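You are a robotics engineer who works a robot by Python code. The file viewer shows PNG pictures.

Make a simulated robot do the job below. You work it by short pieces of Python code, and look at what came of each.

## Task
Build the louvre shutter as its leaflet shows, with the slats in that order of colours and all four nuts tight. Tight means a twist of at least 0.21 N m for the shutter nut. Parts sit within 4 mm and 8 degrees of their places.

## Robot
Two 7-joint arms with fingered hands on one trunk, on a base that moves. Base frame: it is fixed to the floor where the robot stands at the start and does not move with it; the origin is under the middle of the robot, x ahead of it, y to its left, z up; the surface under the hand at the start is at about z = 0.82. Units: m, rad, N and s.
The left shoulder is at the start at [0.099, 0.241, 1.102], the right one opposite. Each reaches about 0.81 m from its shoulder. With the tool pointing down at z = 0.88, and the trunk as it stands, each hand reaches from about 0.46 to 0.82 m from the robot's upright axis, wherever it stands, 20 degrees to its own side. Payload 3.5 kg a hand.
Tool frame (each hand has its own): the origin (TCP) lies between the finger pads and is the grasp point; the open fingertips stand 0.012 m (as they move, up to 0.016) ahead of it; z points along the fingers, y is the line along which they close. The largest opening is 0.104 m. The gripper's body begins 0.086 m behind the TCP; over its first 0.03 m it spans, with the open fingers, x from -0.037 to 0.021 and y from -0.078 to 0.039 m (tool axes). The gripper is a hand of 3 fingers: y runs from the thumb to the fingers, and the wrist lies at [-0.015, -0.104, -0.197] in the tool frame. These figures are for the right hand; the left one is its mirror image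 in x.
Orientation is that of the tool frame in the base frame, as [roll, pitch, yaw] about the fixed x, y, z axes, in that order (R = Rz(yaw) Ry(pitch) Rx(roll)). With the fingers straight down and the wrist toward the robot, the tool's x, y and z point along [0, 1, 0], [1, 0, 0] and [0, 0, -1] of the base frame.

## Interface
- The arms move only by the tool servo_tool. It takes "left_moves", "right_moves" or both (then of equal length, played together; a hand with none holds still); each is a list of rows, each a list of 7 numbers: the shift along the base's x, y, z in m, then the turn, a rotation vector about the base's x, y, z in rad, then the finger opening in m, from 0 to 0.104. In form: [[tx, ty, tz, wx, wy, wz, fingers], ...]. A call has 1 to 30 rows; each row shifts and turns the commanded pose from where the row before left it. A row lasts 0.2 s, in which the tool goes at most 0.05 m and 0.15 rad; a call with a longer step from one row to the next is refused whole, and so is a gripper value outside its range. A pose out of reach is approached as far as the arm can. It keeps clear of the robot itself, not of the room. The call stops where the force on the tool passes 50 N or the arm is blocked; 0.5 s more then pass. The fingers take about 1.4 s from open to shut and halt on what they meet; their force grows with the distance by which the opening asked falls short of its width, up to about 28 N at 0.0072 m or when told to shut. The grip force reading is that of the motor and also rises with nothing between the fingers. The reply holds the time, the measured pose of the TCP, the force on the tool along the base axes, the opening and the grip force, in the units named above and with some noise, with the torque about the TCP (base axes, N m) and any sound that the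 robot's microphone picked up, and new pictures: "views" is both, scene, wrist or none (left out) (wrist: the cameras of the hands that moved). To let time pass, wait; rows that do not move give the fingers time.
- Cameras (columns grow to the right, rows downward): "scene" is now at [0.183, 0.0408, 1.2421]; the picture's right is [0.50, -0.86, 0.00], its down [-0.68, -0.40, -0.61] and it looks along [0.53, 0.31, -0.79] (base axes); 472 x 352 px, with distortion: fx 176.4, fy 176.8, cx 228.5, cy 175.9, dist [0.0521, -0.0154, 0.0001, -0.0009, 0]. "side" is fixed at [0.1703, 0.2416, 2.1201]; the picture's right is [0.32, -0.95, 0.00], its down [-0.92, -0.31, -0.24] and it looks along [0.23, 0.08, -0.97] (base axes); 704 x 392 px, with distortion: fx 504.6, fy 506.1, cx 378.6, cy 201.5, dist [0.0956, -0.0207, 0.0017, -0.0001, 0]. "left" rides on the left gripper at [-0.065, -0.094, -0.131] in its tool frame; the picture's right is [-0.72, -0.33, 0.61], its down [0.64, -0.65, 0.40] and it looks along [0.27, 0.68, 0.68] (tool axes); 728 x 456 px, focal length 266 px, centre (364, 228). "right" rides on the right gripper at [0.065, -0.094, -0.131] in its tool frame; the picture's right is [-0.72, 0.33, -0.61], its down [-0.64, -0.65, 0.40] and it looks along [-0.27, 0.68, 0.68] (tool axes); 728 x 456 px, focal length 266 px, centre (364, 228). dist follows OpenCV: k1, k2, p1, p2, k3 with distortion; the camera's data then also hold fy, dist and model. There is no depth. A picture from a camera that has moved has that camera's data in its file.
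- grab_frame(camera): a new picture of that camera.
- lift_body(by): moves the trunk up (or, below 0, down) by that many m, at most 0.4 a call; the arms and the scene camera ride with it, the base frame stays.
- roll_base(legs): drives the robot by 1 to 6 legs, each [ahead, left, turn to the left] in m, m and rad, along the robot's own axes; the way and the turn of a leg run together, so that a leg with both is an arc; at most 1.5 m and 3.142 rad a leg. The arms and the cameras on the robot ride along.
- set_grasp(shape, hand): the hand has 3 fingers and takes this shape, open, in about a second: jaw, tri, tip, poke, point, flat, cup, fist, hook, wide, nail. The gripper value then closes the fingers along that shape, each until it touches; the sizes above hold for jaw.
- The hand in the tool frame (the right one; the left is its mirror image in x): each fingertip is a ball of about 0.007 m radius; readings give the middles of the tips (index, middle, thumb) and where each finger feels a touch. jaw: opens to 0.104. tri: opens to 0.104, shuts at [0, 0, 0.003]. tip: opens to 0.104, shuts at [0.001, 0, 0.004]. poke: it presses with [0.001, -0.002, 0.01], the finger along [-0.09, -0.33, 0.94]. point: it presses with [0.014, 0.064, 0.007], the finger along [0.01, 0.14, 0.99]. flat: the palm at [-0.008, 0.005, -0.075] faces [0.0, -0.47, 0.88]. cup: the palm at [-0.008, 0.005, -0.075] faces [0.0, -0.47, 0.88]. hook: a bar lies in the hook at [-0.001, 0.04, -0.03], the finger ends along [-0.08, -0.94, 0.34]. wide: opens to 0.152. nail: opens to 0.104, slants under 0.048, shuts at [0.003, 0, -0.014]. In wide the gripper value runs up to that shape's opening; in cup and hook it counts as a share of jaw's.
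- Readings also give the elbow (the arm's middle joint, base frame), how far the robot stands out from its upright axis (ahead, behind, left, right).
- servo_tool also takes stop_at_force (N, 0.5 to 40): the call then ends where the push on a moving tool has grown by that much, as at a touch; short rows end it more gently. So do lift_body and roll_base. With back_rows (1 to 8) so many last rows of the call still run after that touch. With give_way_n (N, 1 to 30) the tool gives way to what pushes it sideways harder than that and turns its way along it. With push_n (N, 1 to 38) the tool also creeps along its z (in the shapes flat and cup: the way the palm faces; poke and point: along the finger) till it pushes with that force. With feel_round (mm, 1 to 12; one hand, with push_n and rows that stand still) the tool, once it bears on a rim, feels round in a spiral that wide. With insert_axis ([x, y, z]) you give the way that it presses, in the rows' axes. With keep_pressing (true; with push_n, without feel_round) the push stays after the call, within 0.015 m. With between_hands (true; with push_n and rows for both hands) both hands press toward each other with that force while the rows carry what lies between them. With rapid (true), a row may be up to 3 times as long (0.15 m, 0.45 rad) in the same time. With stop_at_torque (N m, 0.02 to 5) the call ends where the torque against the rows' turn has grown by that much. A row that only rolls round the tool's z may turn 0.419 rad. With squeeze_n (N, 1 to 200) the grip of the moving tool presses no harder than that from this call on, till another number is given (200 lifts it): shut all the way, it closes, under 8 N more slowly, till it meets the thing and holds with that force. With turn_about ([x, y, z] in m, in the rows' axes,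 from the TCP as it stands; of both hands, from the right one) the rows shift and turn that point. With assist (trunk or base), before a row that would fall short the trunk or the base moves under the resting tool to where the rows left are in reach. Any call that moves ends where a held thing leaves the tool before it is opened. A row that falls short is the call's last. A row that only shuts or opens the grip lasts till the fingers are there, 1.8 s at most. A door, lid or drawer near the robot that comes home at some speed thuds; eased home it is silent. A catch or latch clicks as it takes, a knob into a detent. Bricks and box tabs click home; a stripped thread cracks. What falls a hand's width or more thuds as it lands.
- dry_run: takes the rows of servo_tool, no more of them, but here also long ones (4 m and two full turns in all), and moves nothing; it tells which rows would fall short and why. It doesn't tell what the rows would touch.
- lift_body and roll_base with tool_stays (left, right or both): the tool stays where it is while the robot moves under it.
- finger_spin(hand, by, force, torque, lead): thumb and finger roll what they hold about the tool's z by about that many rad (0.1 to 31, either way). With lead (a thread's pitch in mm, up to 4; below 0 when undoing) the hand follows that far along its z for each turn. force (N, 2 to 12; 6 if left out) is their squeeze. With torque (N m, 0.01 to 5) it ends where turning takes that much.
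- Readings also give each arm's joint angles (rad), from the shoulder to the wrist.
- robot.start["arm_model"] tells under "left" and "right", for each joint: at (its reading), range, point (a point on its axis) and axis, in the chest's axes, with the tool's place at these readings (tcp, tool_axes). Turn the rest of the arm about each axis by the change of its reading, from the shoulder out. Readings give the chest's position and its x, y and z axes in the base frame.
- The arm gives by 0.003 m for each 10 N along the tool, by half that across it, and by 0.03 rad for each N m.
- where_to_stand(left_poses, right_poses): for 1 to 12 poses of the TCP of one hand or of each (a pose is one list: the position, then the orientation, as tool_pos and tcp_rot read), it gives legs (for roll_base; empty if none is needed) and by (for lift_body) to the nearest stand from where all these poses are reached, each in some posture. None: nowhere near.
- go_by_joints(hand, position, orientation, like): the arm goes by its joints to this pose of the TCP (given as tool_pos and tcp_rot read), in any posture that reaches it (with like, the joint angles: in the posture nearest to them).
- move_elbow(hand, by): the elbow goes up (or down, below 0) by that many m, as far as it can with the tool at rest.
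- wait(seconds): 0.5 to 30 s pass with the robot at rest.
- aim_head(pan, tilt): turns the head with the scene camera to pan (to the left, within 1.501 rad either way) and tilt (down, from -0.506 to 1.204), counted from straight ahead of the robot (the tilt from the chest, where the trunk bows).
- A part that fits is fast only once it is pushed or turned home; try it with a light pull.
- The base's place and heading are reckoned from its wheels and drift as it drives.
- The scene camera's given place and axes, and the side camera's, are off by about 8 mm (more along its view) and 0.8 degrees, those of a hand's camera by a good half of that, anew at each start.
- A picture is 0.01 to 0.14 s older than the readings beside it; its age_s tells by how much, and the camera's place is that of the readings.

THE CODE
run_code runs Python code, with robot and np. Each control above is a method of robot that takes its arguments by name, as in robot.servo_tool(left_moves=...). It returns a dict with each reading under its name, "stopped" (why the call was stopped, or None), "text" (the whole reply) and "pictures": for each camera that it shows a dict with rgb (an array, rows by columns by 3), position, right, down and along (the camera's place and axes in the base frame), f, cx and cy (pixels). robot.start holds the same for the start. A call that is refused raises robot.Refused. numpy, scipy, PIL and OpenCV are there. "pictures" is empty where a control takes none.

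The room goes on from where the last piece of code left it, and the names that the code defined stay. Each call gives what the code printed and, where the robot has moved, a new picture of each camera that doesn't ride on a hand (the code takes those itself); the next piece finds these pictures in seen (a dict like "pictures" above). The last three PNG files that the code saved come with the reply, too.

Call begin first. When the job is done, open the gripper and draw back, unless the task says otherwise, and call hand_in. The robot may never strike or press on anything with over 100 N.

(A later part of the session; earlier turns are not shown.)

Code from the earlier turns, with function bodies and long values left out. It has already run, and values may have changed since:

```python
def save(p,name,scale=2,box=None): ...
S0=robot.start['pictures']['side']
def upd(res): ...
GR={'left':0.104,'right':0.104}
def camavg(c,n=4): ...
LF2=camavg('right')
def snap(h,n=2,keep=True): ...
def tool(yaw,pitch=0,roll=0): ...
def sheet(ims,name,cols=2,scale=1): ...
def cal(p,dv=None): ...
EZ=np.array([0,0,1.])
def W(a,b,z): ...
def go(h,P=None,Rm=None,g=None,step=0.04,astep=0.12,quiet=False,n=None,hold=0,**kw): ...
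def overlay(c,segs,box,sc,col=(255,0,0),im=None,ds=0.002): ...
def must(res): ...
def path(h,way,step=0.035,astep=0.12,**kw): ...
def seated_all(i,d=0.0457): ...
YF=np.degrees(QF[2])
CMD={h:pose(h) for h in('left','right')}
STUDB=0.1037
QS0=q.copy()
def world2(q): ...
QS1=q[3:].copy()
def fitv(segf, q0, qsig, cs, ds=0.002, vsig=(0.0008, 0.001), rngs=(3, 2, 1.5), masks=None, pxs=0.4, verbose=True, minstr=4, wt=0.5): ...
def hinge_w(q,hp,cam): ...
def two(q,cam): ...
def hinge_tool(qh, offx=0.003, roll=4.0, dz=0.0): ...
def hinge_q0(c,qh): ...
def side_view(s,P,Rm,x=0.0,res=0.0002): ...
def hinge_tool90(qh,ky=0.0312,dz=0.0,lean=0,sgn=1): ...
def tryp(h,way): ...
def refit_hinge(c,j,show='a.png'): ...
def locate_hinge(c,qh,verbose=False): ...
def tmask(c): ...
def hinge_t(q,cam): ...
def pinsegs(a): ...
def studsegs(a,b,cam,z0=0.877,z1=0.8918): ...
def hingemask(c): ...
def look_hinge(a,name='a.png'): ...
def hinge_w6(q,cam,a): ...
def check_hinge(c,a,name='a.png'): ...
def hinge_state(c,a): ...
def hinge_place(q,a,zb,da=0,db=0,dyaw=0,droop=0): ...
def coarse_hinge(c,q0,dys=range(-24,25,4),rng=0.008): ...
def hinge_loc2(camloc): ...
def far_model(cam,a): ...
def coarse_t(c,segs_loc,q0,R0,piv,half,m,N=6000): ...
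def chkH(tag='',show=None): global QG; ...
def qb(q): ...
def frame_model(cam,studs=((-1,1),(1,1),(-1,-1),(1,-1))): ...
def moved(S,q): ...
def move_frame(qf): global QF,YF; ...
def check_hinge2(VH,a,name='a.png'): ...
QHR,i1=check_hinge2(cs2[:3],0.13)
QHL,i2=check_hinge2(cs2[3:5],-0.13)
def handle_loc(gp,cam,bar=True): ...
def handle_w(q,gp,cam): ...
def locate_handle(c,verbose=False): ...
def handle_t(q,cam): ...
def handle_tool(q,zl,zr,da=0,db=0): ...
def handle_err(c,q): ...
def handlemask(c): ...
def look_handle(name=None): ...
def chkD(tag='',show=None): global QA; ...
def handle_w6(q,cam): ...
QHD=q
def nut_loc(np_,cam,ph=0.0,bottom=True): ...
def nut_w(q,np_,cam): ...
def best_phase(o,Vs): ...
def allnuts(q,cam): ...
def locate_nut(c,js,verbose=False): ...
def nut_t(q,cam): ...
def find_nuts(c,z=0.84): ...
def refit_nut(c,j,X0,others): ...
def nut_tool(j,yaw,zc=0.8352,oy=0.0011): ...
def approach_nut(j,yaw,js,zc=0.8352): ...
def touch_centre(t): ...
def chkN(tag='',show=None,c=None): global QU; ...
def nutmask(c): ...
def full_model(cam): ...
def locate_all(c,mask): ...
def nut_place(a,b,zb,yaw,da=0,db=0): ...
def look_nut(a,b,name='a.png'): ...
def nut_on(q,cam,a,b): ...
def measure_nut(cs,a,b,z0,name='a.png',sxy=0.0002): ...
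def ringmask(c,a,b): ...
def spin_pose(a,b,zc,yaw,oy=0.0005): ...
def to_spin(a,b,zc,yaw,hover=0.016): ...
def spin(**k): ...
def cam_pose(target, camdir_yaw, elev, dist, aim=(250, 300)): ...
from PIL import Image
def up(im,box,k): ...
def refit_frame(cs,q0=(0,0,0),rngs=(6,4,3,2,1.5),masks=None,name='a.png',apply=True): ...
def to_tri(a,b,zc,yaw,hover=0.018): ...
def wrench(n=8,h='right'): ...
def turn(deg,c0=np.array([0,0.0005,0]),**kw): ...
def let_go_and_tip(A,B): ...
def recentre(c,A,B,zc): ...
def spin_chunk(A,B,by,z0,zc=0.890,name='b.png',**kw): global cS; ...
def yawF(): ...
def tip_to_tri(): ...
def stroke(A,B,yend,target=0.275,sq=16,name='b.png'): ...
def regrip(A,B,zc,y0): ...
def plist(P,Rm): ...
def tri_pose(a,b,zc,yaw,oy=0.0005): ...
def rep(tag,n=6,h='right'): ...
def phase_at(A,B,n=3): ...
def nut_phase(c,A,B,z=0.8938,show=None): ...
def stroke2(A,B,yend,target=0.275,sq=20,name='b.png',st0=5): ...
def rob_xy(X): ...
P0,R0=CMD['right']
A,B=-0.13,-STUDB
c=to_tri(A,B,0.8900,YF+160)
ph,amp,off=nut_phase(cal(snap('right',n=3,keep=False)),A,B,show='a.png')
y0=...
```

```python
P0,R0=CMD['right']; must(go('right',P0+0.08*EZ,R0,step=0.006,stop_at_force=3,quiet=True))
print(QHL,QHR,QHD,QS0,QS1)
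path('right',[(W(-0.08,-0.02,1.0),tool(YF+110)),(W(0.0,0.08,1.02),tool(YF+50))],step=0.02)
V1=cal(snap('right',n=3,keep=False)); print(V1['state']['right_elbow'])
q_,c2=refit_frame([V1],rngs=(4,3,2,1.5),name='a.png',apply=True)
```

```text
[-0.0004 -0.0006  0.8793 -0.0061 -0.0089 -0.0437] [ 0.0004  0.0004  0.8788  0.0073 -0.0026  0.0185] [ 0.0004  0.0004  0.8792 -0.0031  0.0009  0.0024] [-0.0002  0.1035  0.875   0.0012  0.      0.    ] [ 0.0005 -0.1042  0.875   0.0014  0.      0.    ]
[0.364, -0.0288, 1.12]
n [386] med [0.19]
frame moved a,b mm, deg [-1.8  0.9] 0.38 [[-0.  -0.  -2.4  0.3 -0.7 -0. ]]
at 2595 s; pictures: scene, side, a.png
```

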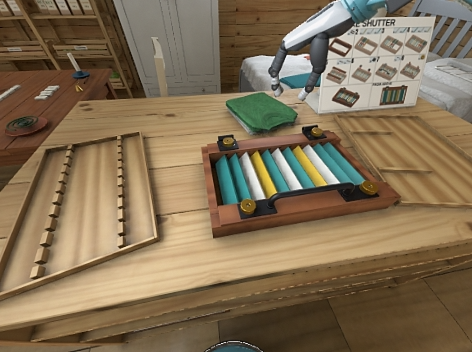

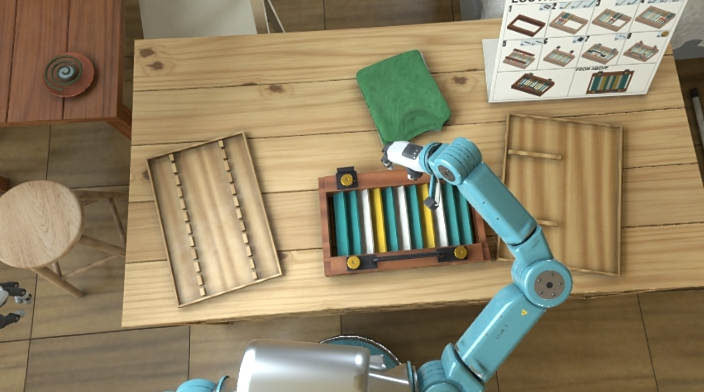

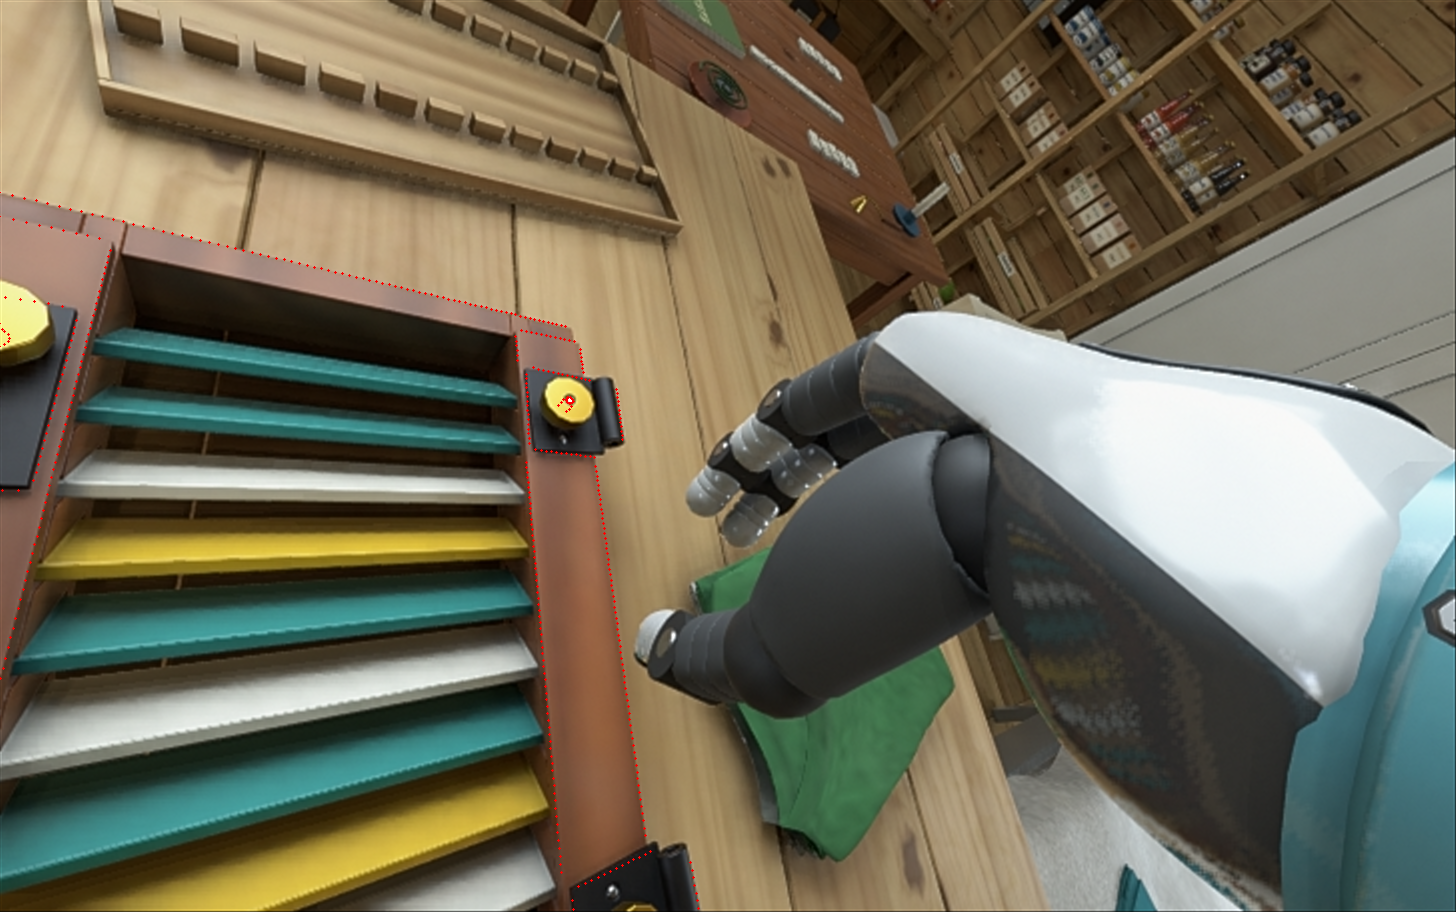

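```python
path('right',[(W(0.17,0.14,1.0),tool(YF+55))],step=0.02)
V2=cal(snap('right',n=3,keep=False)); print(V2['state']['right_elbow'])
path('right',[(W(0.08,0.06,1.04),tool(YF+105))],step=0.02)
V3=cal(snap('right',n=3,keep=False)); print(V3['state']['right_elbow'])
VV=[V1,V2,V3]
q_,c2=refit_frame(VV,rngs=(4,3,2,1.5),name=None,apply=True)
qL,i1=check_hinge2([V1,V2],-0.13); qR,i2=check_hinge2([V2,V3],0.13)
print('hinge L',(qL[:3]*1000).round(1),np.degrees(qL[3:]).round(1),'hinge R',(qR[:3]*1000).round(1),np.degrees(qR[3:]).round(1))
q,sd,cs,dv=fitv(lambda q,cam:handle_w6(q,cam)+frame_model(cam),[0,0,0.879,0,0,0],[.001,.001,.0015,.04,.01,.01],VV,ds=0.002,vsig=(0.001,0.0012),rngs=(3,2,1.5),masks=[tmask(c) for c in VV])
print('handle',(q[:3]*1000).round(1),np.degrees(q[3:]).round(1))
sheet(i1+i2,'b.png',cols=2)
for c_,nm in((cs[1],'a.png'),(cs[2],'c.png')):
    S=full_model(c_['position'])+sum([seated_all(i) for i in range(11)],[])
    save(overlay(c_,S,(0,0,728,456),2,ds=0.004),nm,1)
```

```text
[0.3807, 0.0051, 1.1054]
[0.3811, 0.0376, 1.12]
n [386, 365, 692] med [0.18, 0.24, 0.39]
frame moved a,b mm, deg [-0.7 -0. ] -0.08 [[-0.2  0.5 -2.5  0.8 -0.4 -1. ]
 [-1.   0.1 -0.1  0.2  0.5  0.8]
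 [ 1.1 -0.5 -1.5  1.4 -0.5  0.3]]
n [568, 504] med [0.13, 0.15]
[ -0.6  -0.7 878.8  -4.5   4.3  29.6] [ 0.4  0.2  0.4 10.7  7.9  7.3]
n [521, 808] med [0.19, 0.28]
[  0.5   0.2 880.8 -20.1 -19.4  63.9] [ 0.2  0.2  0.7 16.7 15.5  5.3]
hinge L [ -0.6  -0.7 878.8] [-0.3  0.2  1.7] hinge R [  0.5   0.2 880.8] [-1.2 -1.1  3.7]
n [490, 398, 967] med [0.12, 0.15, 0.19]
handle [  1.3  -0.3 878.6] [ 0.2  0.  -0. ]
at 2600 s; pictures: scene, side, b.png, a.png, c.png
```

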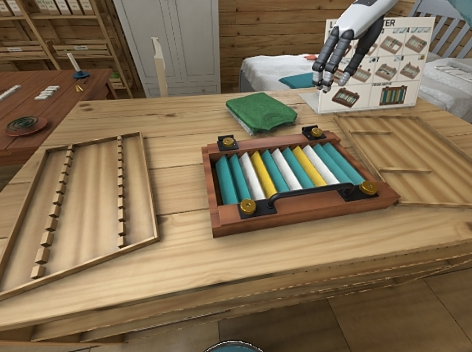

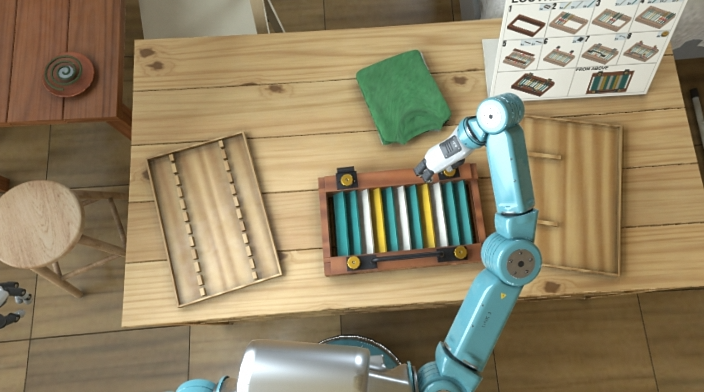

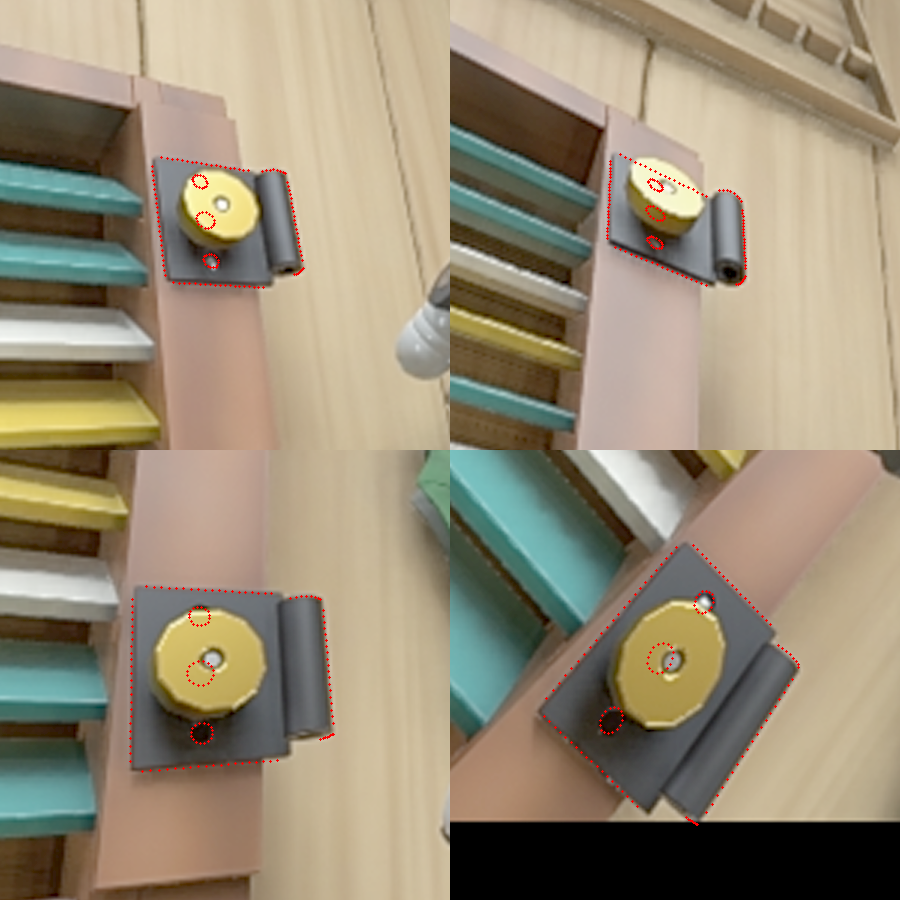

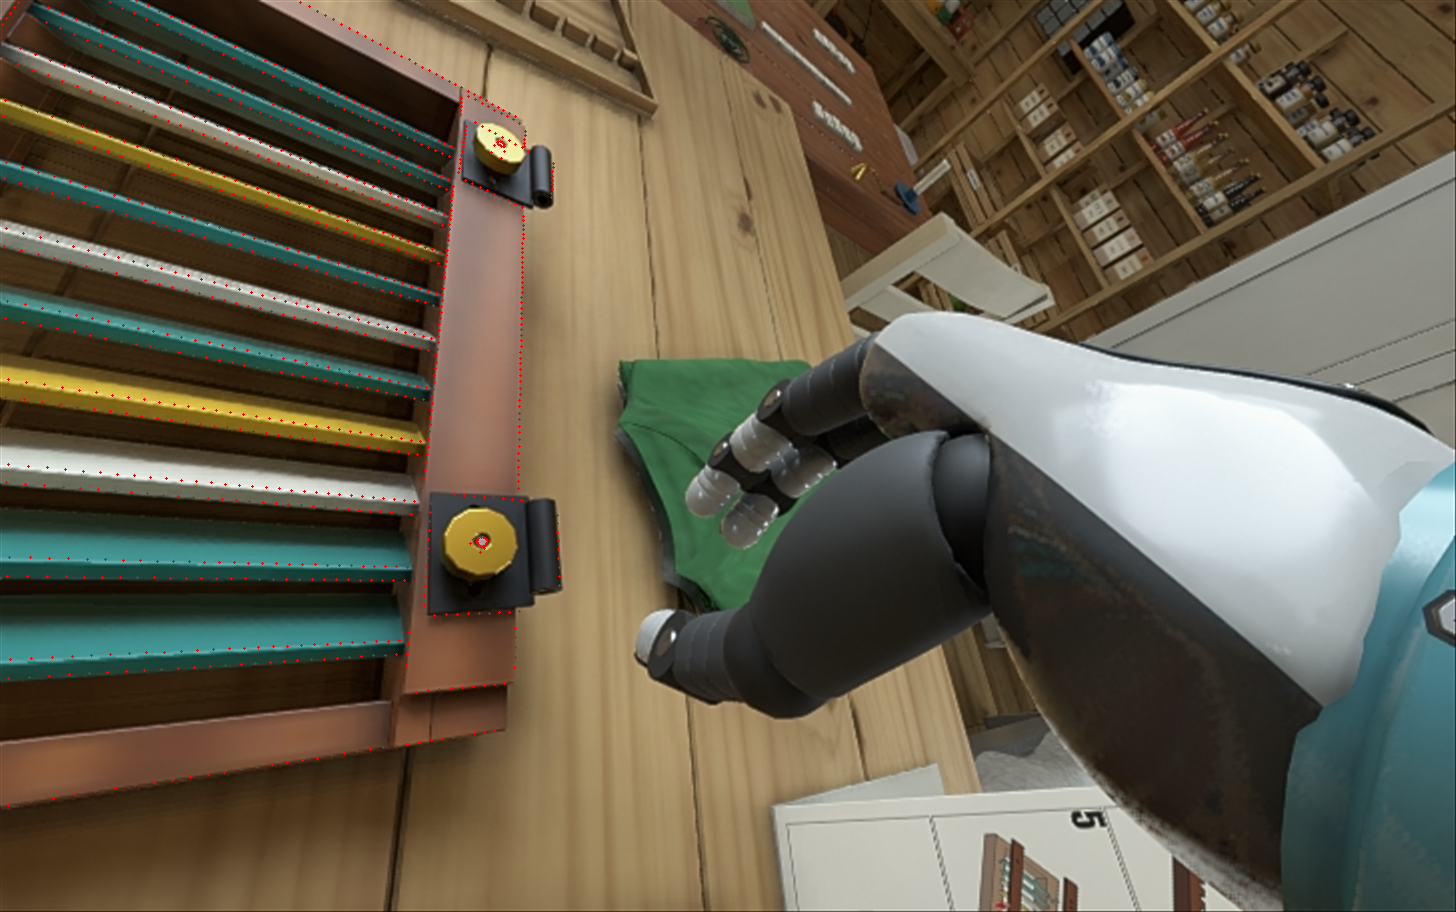

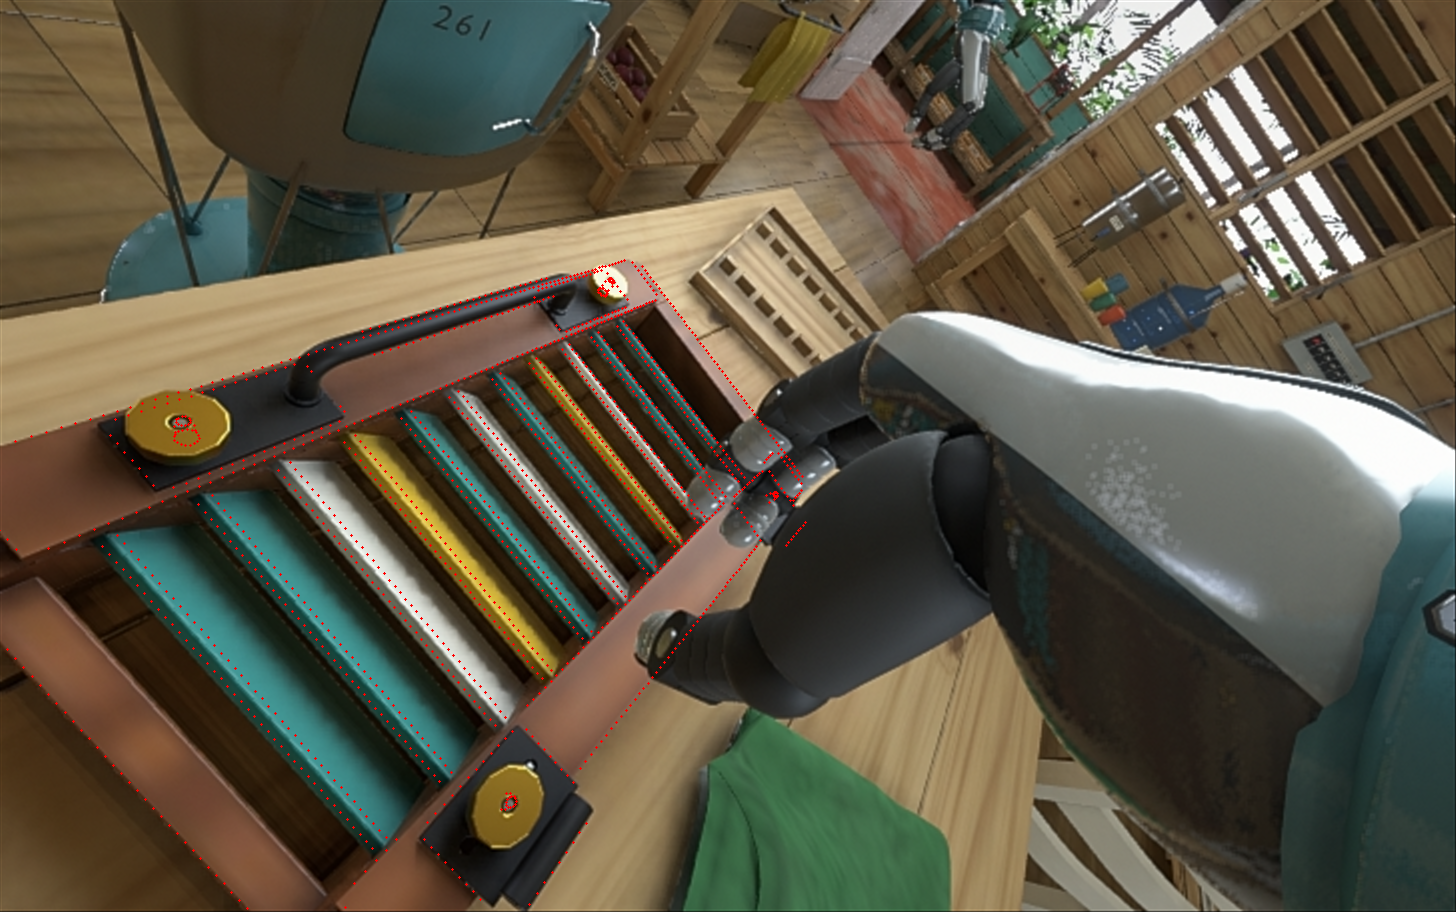

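```python
r=upd(robot.set_grasp(shape='jaw',hand='right')); GR['right']=0.104
go('left',g=0.104,hold=4,quiet=True)
for tgt in[(W(0.36,-0.10,1.06),tool(YF+50)),(W(0.42,-0.16,1.04),tool(YF+30))]:
    ok=tryp('right',[(W(0.2,0.02,1.06),tool(YF+80)),tgt]); print(ok)
    if ok[0]: break
path('right',[(W(0.2,0.02,1.06),tool(YF+80)),tgt],step=0.03)
r=upd(robot.wait(seconds=2)); print(r['right_gripper_width'],r['left_gripper_width'],r['right_elbow'],r['right_mean force'],r['left_mean force'])
sd_=camavg('side',6)
Image.fromarray(np.hstack([up(sd_['rgb'],(300,140,510,290),4),up(sd_['rgb'],(570,55,654,115),10)])).save('a.png')
Image.fromarray(np.hstack([up(S0['rgb'],(0,0,704,392),1),up(sd_['rgb'],(0,0,704,392),1)])).save('b.png')
Image.fromarray(up(LF2['rgb'],(0,0,728,456),2)).save('c.png')
```

```text
(True, '')
0.0975 0.0967 [0.2696, -0.1603, 1.0833] [-0.14, -0.07, -0.01] [-0.04, -0.01, -0.07]
at 2615 s; pictures: scene, side, a.png, b.png, c.png
```

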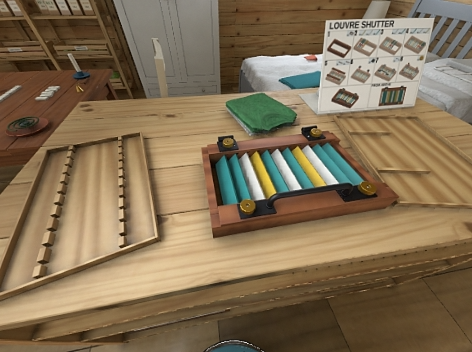

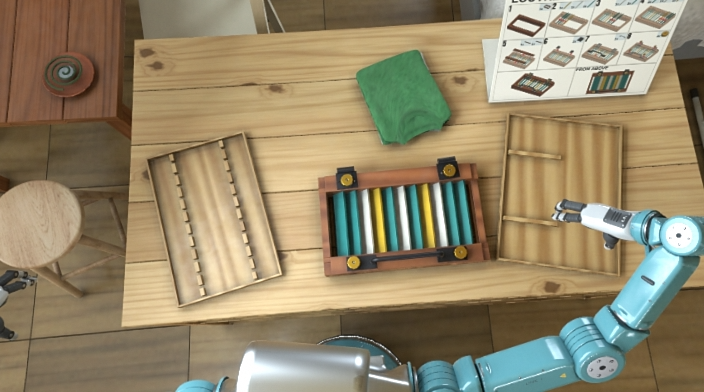

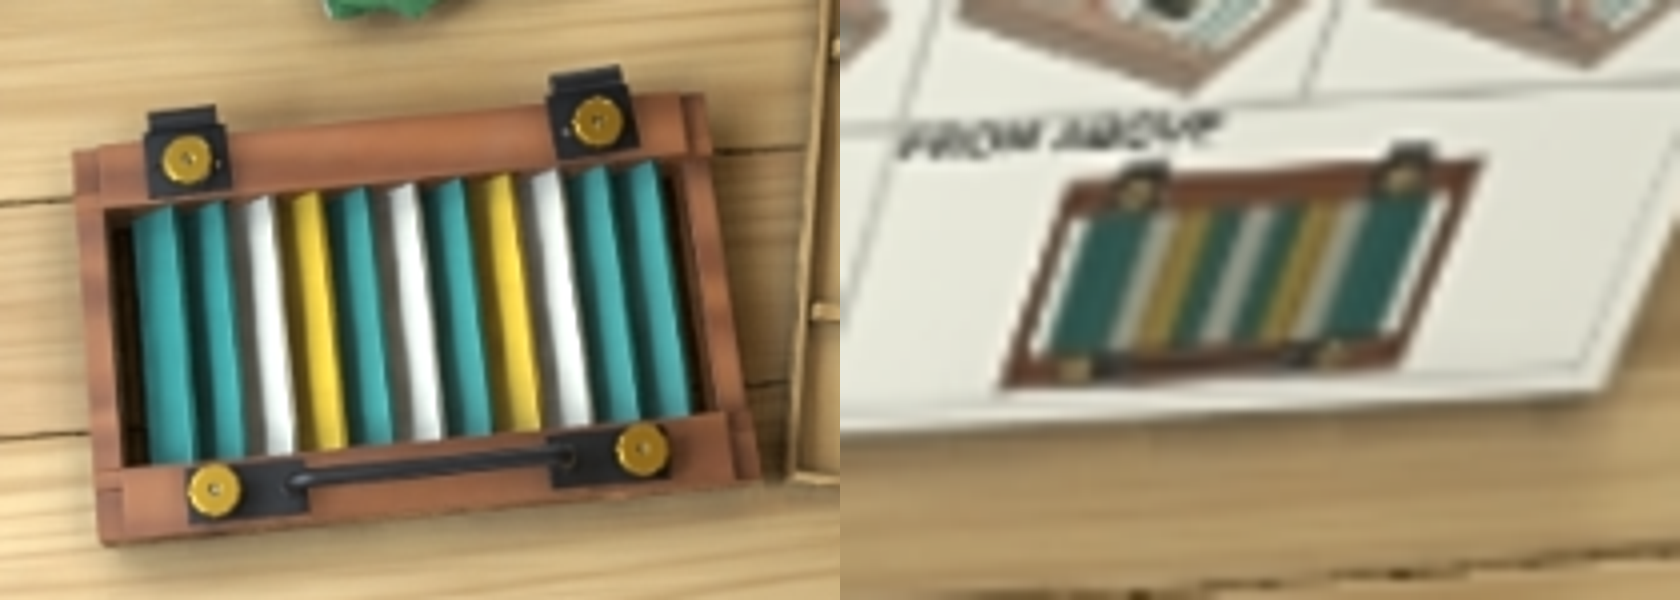

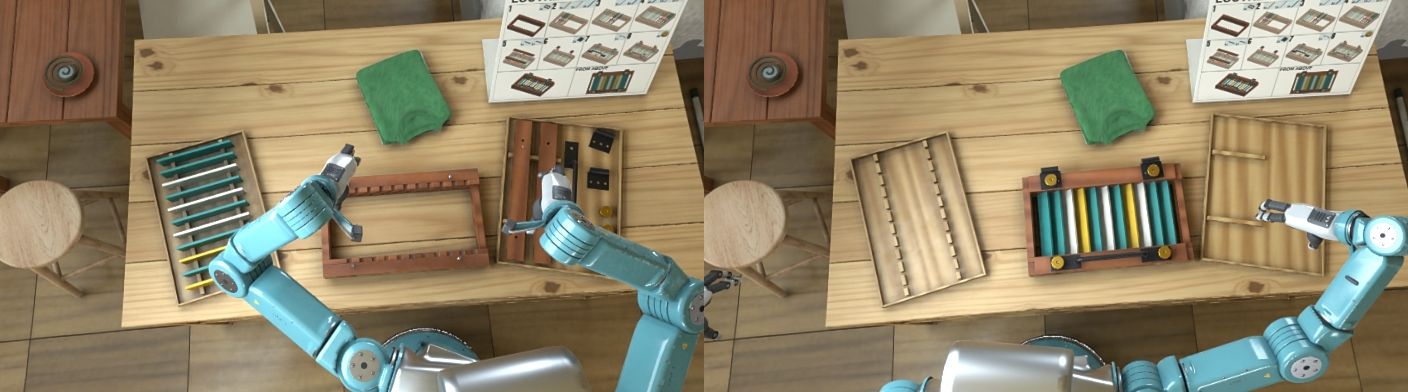

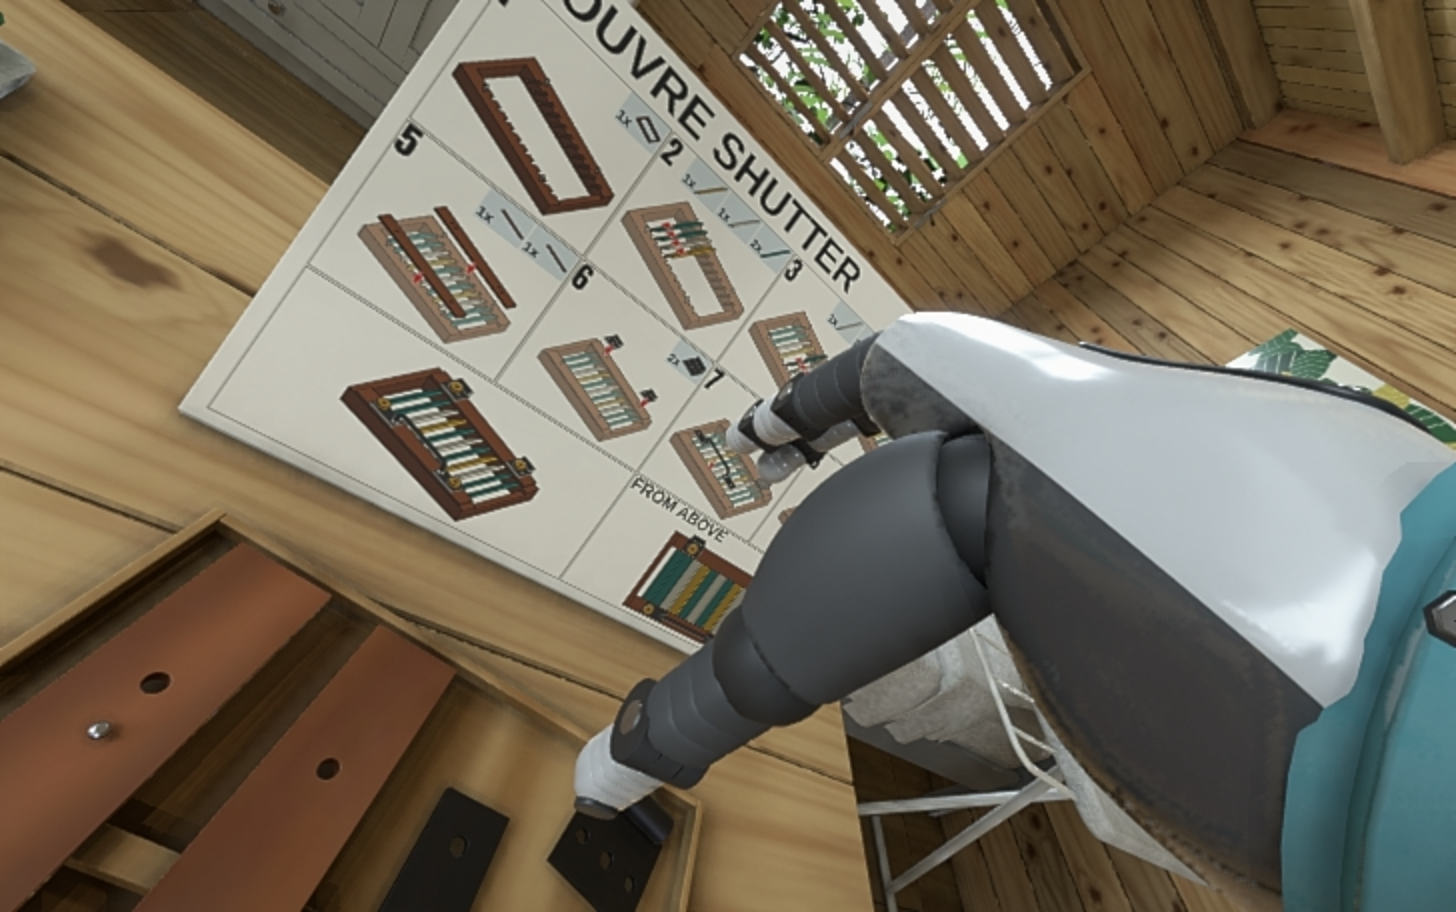

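Request:
hand_in()

```text
Handed in.
```

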